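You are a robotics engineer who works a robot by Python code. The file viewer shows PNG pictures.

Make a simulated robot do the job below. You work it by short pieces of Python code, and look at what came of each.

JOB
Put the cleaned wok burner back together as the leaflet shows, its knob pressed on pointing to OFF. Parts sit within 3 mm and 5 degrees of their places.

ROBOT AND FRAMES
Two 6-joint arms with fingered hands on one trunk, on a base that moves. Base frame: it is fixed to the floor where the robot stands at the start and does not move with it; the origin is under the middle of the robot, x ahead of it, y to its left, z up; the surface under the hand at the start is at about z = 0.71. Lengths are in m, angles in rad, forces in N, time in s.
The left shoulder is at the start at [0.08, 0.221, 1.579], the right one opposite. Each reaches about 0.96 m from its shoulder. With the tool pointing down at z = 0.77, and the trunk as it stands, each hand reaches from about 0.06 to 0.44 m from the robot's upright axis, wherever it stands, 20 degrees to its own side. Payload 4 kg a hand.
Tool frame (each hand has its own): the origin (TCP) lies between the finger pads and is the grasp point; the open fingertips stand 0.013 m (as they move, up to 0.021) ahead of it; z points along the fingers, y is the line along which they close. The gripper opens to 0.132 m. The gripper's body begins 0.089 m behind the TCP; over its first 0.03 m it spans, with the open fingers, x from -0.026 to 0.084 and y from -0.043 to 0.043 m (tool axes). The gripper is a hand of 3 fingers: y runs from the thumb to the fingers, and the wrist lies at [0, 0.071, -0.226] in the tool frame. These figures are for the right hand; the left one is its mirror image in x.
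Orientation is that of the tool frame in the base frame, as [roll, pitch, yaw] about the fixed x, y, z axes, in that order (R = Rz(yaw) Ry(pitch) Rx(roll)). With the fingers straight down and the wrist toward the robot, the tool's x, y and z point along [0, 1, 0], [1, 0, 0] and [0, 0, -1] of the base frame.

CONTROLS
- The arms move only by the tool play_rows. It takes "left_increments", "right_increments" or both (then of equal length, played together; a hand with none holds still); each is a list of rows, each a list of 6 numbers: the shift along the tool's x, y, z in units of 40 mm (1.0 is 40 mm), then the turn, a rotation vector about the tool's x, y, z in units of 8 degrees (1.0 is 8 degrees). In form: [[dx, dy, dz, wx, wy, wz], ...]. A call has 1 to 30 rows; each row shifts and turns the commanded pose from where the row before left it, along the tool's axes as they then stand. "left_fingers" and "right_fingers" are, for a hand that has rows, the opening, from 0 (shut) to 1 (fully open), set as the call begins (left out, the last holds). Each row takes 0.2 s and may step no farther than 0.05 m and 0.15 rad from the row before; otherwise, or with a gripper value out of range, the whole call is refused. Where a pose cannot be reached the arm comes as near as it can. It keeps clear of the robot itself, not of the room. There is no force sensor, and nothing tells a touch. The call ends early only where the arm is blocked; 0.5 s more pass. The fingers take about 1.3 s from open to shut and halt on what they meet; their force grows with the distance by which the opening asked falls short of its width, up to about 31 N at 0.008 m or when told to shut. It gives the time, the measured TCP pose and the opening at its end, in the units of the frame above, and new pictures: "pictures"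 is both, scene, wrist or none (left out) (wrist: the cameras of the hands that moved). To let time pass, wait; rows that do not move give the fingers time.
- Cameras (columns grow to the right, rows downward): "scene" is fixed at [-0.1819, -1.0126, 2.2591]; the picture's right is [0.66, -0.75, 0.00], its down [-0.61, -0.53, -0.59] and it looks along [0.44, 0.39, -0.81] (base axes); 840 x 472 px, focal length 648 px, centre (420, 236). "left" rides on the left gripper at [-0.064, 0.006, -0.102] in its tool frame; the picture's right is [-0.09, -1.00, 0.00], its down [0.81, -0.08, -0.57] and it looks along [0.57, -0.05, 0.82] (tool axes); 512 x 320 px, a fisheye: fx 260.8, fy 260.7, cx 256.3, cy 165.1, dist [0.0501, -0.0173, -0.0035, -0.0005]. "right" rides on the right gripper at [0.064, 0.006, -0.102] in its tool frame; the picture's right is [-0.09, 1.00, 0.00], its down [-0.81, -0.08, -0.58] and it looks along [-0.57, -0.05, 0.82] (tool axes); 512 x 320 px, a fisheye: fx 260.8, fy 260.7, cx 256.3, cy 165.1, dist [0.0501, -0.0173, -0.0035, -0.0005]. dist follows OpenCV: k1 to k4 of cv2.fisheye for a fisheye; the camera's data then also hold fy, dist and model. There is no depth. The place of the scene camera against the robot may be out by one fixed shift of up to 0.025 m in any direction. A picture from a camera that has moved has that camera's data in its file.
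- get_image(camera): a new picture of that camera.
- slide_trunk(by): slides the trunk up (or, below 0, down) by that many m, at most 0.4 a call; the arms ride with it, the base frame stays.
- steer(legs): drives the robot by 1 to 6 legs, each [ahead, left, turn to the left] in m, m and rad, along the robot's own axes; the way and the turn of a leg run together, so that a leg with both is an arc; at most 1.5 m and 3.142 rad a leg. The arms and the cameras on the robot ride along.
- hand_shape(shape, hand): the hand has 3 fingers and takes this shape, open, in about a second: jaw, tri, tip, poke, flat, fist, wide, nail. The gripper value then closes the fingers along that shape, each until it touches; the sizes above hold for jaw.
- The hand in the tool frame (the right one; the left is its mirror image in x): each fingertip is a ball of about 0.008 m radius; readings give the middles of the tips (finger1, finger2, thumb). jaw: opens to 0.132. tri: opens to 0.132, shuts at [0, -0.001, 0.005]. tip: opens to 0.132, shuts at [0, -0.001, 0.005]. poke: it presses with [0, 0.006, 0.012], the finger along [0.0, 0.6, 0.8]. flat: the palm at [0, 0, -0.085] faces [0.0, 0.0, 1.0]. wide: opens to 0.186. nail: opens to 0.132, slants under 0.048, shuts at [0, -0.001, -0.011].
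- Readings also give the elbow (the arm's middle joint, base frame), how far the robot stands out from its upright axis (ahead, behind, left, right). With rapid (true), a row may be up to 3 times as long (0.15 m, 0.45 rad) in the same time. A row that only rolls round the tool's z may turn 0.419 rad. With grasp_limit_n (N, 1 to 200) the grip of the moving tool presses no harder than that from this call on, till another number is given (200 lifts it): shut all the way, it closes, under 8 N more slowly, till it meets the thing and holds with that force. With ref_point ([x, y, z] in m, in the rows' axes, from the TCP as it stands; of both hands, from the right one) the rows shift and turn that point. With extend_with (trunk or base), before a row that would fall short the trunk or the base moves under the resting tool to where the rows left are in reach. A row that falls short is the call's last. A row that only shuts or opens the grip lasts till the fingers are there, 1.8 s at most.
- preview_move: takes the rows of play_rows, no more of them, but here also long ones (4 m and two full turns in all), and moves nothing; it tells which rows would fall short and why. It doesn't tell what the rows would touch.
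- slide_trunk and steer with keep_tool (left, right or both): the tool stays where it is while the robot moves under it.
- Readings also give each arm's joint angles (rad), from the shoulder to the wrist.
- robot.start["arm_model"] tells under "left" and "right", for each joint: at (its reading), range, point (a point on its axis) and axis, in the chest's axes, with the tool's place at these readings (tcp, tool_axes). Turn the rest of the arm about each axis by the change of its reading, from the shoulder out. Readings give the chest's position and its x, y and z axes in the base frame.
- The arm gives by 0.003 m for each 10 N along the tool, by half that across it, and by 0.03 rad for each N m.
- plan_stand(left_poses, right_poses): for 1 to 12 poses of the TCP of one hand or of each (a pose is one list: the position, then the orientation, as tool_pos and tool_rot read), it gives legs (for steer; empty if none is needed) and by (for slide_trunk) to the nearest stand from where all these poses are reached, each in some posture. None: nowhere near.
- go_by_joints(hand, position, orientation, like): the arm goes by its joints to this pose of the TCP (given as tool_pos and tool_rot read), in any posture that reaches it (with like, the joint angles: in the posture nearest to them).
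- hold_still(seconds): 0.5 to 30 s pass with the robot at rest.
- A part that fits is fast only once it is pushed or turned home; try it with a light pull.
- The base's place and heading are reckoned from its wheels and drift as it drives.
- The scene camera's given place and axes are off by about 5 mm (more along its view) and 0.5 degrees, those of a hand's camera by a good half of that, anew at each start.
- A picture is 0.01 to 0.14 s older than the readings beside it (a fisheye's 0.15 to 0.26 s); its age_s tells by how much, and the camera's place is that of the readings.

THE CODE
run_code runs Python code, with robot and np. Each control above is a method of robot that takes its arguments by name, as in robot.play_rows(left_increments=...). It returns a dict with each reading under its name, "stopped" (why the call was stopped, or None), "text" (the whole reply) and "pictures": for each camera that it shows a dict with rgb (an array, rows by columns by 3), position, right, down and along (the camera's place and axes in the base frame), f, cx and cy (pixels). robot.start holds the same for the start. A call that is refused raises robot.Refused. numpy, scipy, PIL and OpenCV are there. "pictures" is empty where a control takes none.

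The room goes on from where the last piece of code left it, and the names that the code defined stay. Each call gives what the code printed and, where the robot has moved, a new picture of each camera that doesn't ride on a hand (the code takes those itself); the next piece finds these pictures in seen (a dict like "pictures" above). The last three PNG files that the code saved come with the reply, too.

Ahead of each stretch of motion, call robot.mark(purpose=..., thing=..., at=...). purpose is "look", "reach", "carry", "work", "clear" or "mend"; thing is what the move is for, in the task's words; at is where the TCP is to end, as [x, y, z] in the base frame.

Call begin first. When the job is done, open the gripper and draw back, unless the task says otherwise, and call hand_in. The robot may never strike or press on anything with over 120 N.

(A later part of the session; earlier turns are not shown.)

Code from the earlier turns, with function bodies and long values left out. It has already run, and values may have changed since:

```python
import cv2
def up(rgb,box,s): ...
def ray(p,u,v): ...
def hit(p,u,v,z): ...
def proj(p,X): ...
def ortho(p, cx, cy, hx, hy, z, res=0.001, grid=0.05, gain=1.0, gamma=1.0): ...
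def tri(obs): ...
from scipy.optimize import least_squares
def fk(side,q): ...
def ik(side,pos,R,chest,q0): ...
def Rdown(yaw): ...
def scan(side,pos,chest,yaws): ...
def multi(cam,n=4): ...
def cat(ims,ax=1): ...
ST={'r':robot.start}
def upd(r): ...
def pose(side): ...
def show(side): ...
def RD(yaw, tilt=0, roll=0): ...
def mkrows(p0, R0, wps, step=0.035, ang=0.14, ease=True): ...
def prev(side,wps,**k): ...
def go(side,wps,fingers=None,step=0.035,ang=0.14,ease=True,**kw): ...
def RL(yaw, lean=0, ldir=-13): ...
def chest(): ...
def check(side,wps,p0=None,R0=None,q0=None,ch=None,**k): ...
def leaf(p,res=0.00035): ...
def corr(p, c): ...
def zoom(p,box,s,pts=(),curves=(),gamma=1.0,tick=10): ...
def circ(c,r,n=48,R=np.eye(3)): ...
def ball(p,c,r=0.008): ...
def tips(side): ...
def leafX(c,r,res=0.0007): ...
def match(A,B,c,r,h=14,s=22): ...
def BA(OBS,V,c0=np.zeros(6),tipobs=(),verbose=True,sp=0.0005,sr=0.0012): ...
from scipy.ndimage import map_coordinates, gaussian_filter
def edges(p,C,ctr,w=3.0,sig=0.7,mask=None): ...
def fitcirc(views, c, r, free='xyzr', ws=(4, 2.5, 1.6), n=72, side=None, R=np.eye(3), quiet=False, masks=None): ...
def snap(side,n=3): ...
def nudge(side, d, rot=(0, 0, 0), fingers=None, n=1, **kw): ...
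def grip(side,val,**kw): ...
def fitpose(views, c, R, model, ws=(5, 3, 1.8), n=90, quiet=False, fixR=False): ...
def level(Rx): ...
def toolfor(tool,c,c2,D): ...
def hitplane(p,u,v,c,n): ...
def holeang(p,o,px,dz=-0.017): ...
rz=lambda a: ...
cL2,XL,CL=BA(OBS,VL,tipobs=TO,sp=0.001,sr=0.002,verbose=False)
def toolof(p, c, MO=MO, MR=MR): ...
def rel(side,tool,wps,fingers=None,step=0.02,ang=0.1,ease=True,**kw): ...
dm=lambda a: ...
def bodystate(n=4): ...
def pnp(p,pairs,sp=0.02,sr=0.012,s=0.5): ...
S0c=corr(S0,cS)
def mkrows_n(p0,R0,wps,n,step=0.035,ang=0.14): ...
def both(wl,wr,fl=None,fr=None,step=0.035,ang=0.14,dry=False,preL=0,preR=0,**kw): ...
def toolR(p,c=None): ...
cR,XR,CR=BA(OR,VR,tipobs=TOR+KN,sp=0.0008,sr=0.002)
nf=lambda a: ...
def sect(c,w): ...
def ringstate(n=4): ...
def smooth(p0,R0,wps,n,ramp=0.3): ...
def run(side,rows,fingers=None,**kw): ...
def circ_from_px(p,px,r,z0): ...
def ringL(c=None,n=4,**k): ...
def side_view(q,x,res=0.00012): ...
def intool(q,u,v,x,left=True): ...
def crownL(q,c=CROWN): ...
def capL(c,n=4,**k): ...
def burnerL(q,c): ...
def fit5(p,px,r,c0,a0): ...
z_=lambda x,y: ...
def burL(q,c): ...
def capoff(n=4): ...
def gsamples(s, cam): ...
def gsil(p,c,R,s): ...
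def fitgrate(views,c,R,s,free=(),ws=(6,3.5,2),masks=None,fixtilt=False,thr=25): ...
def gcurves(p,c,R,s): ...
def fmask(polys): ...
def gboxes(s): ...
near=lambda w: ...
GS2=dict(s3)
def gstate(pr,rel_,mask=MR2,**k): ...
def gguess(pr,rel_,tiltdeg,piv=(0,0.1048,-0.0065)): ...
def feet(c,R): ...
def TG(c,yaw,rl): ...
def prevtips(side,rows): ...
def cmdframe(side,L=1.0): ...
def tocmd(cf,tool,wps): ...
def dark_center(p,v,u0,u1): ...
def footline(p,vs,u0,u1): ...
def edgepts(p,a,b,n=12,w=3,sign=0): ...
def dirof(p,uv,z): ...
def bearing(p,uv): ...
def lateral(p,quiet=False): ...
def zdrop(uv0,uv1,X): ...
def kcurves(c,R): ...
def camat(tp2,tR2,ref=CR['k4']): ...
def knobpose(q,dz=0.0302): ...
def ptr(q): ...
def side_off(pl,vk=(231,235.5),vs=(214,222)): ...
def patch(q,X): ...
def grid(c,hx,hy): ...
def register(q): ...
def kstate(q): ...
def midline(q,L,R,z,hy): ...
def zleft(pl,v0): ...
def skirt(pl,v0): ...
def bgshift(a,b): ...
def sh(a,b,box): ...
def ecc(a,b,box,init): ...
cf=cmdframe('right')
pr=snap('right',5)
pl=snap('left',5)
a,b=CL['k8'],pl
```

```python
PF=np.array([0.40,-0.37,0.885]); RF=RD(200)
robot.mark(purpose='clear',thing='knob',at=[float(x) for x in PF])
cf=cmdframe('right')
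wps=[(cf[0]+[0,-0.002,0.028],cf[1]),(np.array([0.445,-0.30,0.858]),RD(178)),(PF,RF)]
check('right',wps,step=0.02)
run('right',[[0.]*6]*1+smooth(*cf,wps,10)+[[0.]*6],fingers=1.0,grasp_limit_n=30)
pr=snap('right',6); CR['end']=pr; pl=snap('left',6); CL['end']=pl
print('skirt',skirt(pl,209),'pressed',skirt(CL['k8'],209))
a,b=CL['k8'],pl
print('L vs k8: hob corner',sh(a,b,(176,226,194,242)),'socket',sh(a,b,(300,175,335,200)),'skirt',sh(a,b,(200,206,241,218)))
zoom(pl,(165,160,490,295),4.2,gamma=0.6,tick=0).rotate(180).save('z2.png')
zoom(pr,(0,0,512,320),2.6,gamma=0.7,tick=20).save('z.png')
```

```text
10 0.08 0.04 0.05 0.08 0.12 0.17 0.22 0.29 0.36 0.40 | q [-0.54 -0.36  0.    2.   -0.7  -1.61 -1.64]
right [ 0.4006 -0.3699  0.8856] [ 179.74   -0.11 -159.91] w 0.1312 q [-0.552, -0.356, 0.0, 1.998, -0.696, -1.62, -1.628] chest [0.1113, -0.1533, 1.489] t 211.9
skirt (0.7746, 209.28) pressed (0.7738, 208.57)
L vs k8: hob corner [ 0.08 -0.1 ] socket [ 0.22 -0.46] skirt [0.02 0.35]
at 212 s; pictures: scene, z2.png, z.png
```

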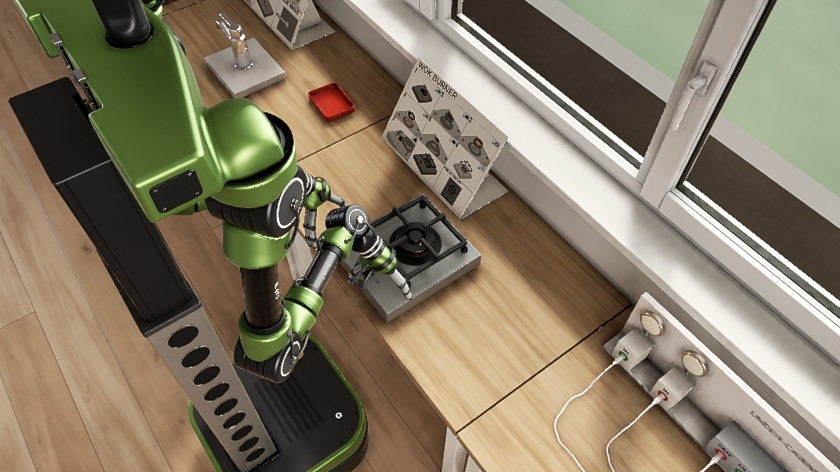

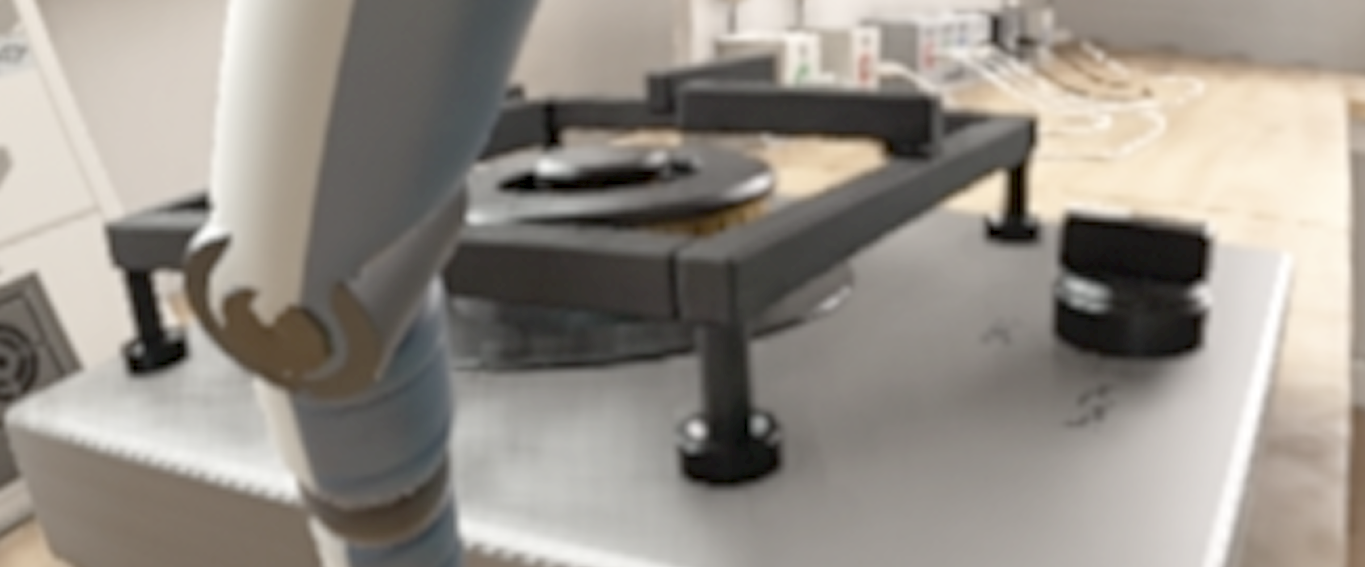

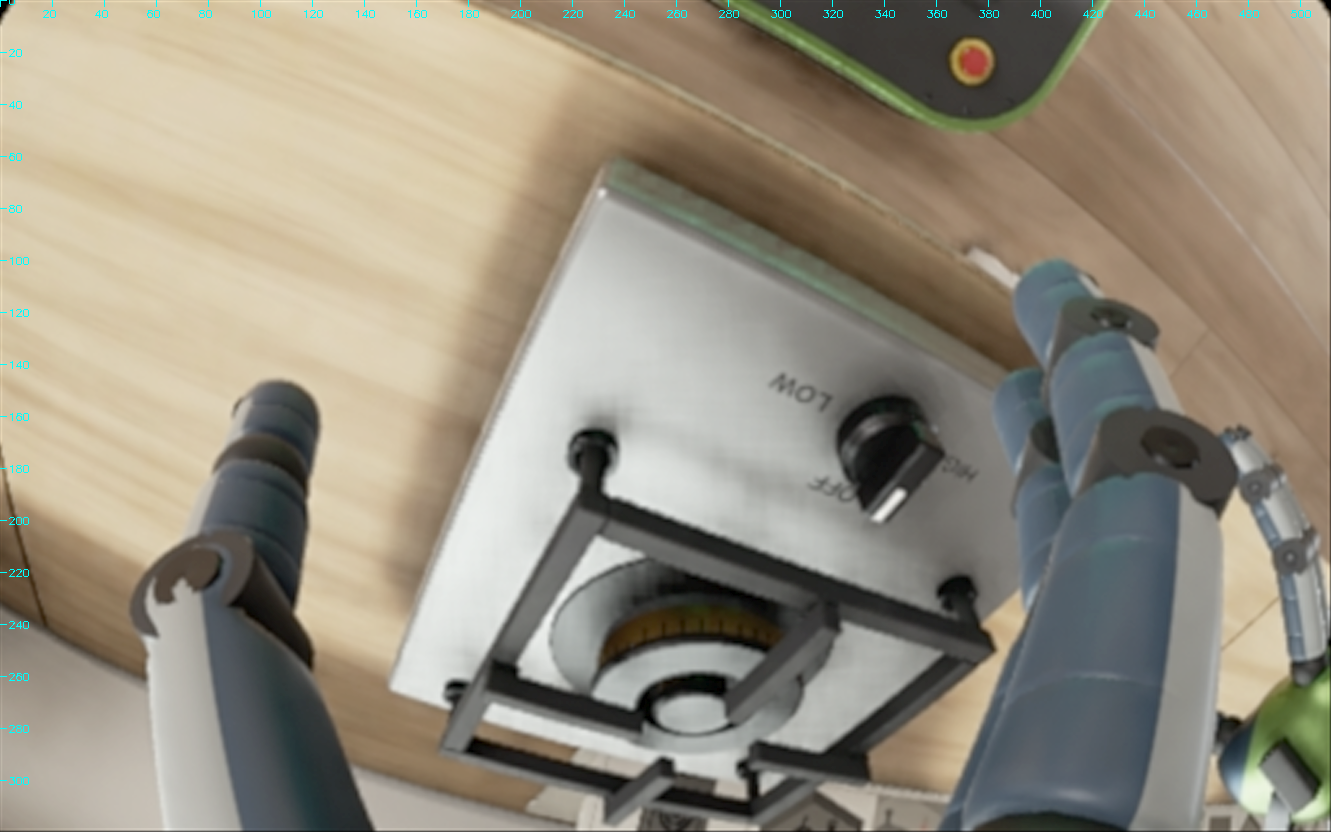

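```python
q=CR['end']
ME=fmask([[(45,320),(45,210),(90,140),(128,140),(128,260),(148,320)],[(378,100),(450,100),(480,170),(480,320),(355,320),(385,230)]])
cE,RE,_=fitgrate([q],[0.620,-0.296,0.8115],rz(-12.7),GS2,masks=[ME],ws=(5,3.5,2))
zh=cE[2]-0.042; zt=zh+0.0025+0.0305
# ridge top and mark
a=edgepts(q,(344.3,188.5),(336.3,197.8),w=2.2,sign=0,n=8); 
g=gaussian_filter(q['rgb'].astype(float).mean(2),0.5); Y,X=np.mgrid[184:203,332:351]; W=np.clip(g[184:203,332:351]-185,0,None)*((X-341.5)*0.76+(Y-194)*0.64<3.2)*((X-341.5)*0.76+(Y-194)*0.64>-3.2)
P3=np.array([hit(q,u,v,zt) for u,v in zip(X.ravel(),Y.ravel())]); w=W.ravel(); m=(P3*w[:,None]).sum(0)/w.sum(); C=((P3-m).T*w)@(P3-m); ev=np.linalg.eigh(C)[1][:,-1]; ev*=np.sign(ev[0]); print('mark dir',np.degrees(np.arctan2(ev[1],ev[0])))
print('ridge edge',dirof(q,edgepts(q,(361.5,178),(343,200),w=2.2,n=12),zt)[1:], 'hob right edge',dirof(q,edgepts(q,(213,115),(165,225),w=3,n=20),zh)[1:])
off=hit(q,320.5,188,zh); kb=fitcirc([q],[0.466,-0.261,zh+0.0025],0.0198,free='xy',ws=(4,2.5,1.5),masks=[sect(225,70)]); print('knob->OFF label',np.degrees(np.arctan2(*(off-kb[:3])[[1,0]])),'knob->burner',np.degrees(np.arctan2(*(cE-kb[:3])[[1,0]])))
cat([zoom(q,(295,135,385,215),8,gamma=0.6,curves=kcurves(kb[:3],rz(-12.6))),ortho(q,0.475,-0.262,0.05,0.065,zh,res=0.00016,grid=0)]).save('z.png')
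ims=[]
for k in ('k6','end'):
    p_=CR[k]; b0=np.degrees(np.arctan2(*(np.array([0.62,-0.296])-p_['position'][:2])[::-1])); la=rz(b0)[:,1]
    dd=fitcirc([p_],[0.620,-0.2955,0.7715],0.0742,free='xy',ws=(5,3,2),n=144,masks=[lambda a: sect(b0-100,25)(a)|sect(b0+100,20)(a)],quiet=True)
    ro=fitcirc([p_],dd[:3]+[0,0.001,0.032],0.0521,free='xyr',ws=(4,2.5,1.5),n=144,masks=[lambda a: sect(b0+180,110)(a)&~sect(167,14)(a)],quiet=True)
    ri=fitcirc([p_],dd[:3]+[0,0.001,0.032],0.0305,free='xyr',ws=(4,2.5,1.5),n=72,masks=[lambda a: sect(b0+180,115)(a)&~sect(167,25)(a)],quiet=True)
    cc=fitcirc([p_],dd[:3]+[0,0,0.0375],0.018,free='xyr',ws=(3,2,1.5),n=72,masks=[lambda a: sect(b0+180,115)(a)&~sect(167,30)(a)],quiet=True)
    print(k,'view',round(b0),'sideways offsets mm: ring out',round((ro[:3]-dd[:3])@la*1e3,1),'ring in',round((ri[:3]-dd[:3])@la*1e3,1),'cap',round((cc[:3]-dd[:3])@la*1e3,1),'r',ro[3].round(4),ri[3].round(4),cc[3].round(4))
    ims.append(zoom(p_,(185,210,355,320),4,gamma=0.7,curves=[circ(x[:3],x[3],60) for x in (dd,ro,ri,cc)]))
cat(ims).save('z2.png')
```

```text
grate [ 0.6214 -0.295   0.8109] rpy [ -0.03   0.01 -12.61] n [171] med 0.2 {}
mark dir -13.166788629485353
ridge edge (-15.714374294813858, 0.0004156862702189059) hob right edge (-12.874664359700768, 0.00014307466489218762)
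circle [ 0.4666 -0.2611  0.7714  0.0198] n [28] med 0.1
knob->OFF label -13.799729269324025 knob->burner -12.361385833586004
k6 view -15 sideways offsets mm: ring out 2.5 ring in 2.5 cap 0.6 r 0.0512 0.0305 0.0182
end view 18 sideways offsets mm: ring out 1.7 ring in -0.9 cap 0.6 r 0.0508 0.028 0.0223
at 212 s; pictures: z.png, z2.png
```

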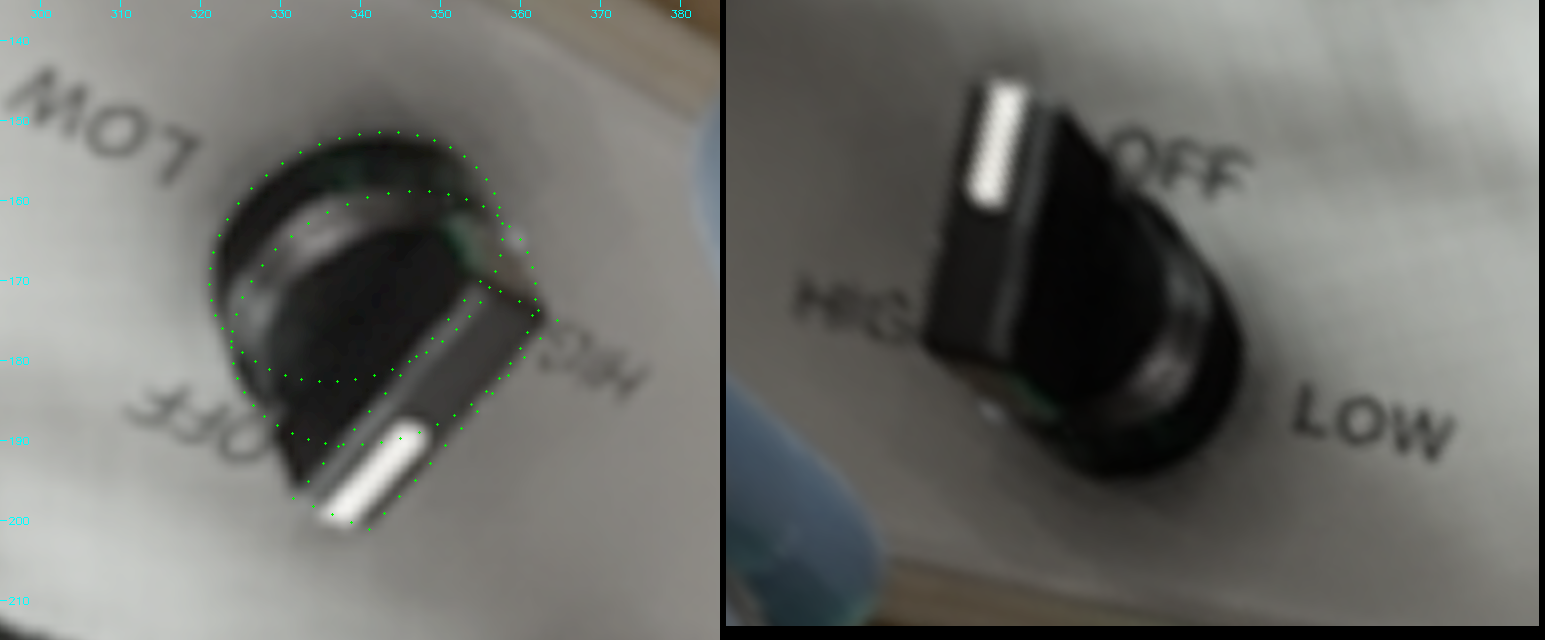

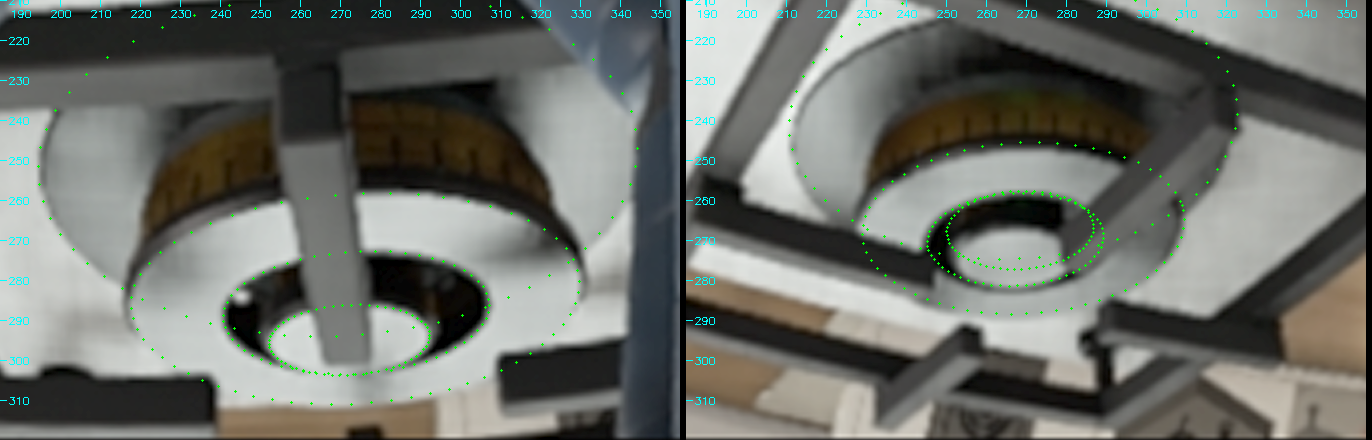

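```python
def pano(p,c,span=0.09,res=0.0002,zr=(0.755,0.822)):
    # picture resampled on the upright plane through c that faces the camera; columns = sideways offset
    b0=np.arctan2(*(np.array(c[:2])-p['position'][:2])[::-1]); la=np.array([-np.sin(b0),np.cos(b0),0])
    s_=np.arange(span,-span,-res); z_=np.arange(zr[1],zr[0],-res); S_,Z_=np.meshgrid(s_,z_)
    X=np.array([c[0],c[1],0])+S_[...,None]*la+Z_[...,None]*np.array([0,0,1.]); uv=proj(p,X).astype(np.float32)
    return cv2.remap(p['rgb'],uv[...,0],uv[...,1],cv2.INTER_CUBIC),s_,z_,np.degrees(b0)
ims=[]
for nm,p_,c_ in (('k6',CR['k6'],[0.6205,-0.2945]),('k8',CR['k8'],[0.6205,-0.296]),('park',CL['park'],[0.617,-0.293])):
    im,s_,z_,b0=pano(p_,c_,span=0.095,res=0.000135,zr=(0.755,0.82)); im=np.ascontiguousarray((255*(im/255.)**0.7).astype(np.uint8))
    for t in range(-90,91,5):
        x=int(round((0.095-t/1000)/0.000135)); cv2.line(im,(x,0),(x,10 if t%10==0 else 5),(0,255,255),1); cv2.line(im,(x,im.shape[0]-1),(x,im.shape[0]-(10 if t%10==0 else 5)),(0,255,255),1)
        if t%10==0: cv2.putText(im,str(t),(x-10,22),0,0.4,(0,255,255),1)
    ims.append(im); print(nm,b0)
cat(ims,0).save('z.png')
```

```text
k6 -15.042070825456326
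k8 -15.105330287599173
park -82.92066174295819
at 212 s; pictures: z.png
```

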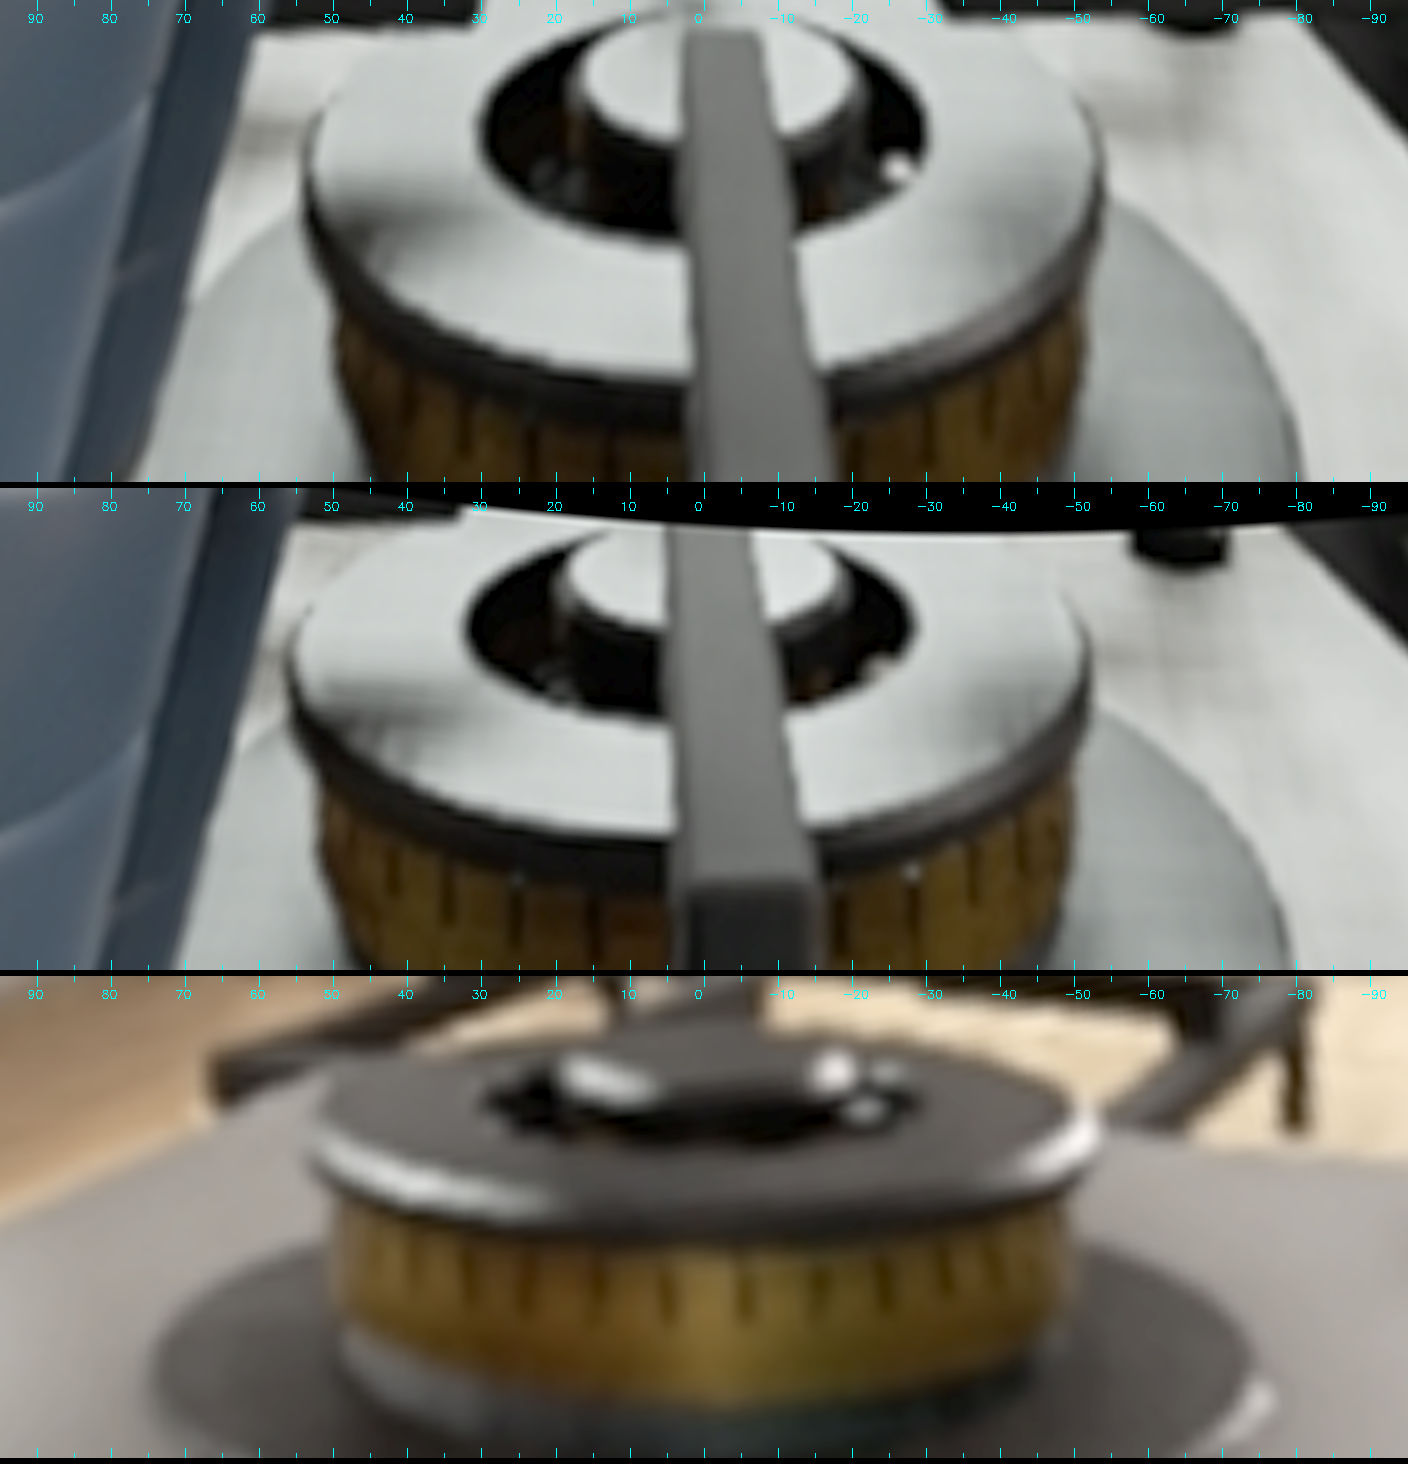

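```python
PLf=np.array([0.47,-0.02,0.88]); RLf=RD(-75,15)
robot.mark(purpose='clear',thing='wok burner',at=[float(x) for x in PLf])
check('left',[(PLf,RLf)])
run('left',smooth(*cmdframe('left'),[(PLf,RLf)],6)+[[0.]*6])
pl=snap('left',4); sc2=multi('scene',4)
cat([up(S0c['rgb'],(0,0,840,472),1.0),up(sc2['rgb'],(0,0,840,472),1.0)],0).save('z.png')
up(pl['rgb'],(0,0,512,320),2.4).rotate(180).save('z2.png')
```

```text
5 0.14 0.27 0.37 0.44 0.46 | q [ 0.03 -0.61  0.    2.11 -0.15 -0.78 -2.53]
left [ 0.4682 -0.0201  0.8795] [179.79 -14.9  -74.89] w 0.1315 q [0.033, -0.616, 0.0, 2.114, -0.138, -0.77, -2.539] chest [0.111, -0.1532, 1.489] t 213.5
at 214 s; pictures: scene, z.png, z2.png
```

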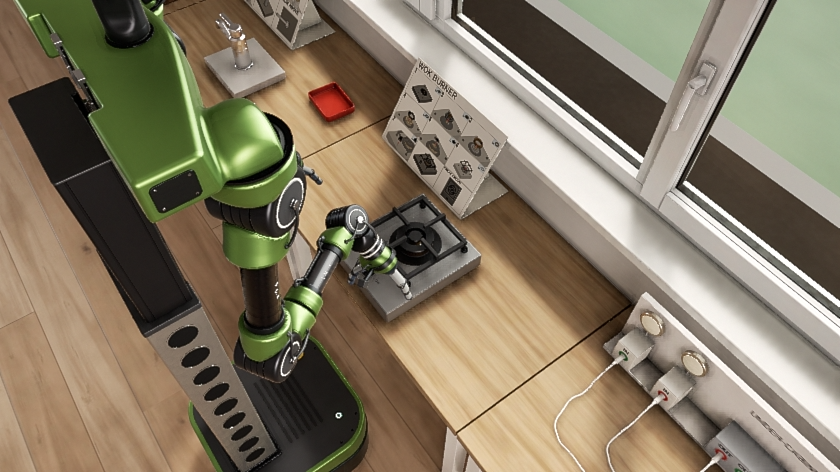

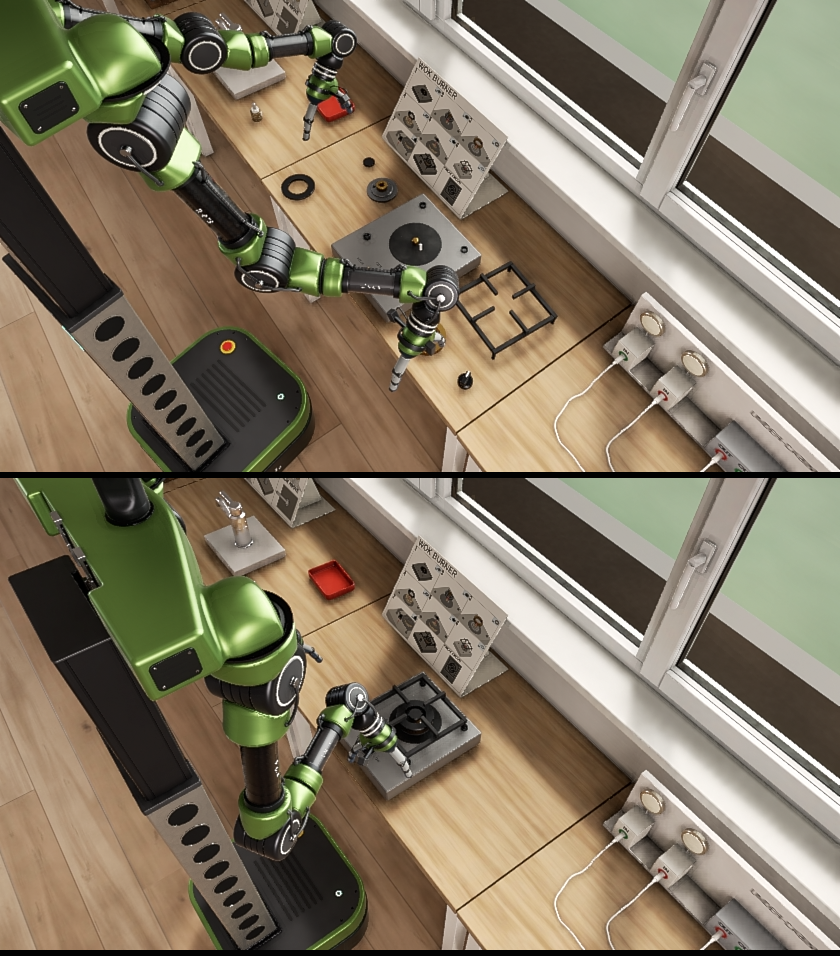

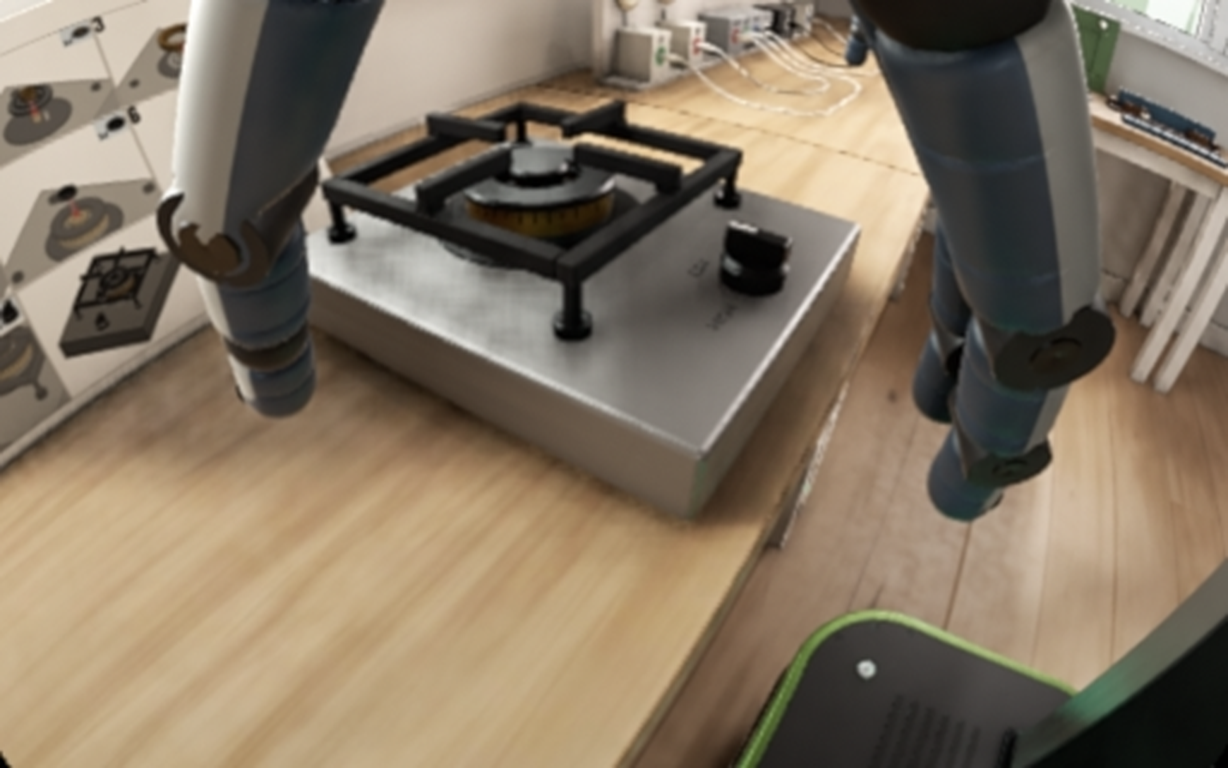

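Request:
hand_in()

```text
Handed in.
```

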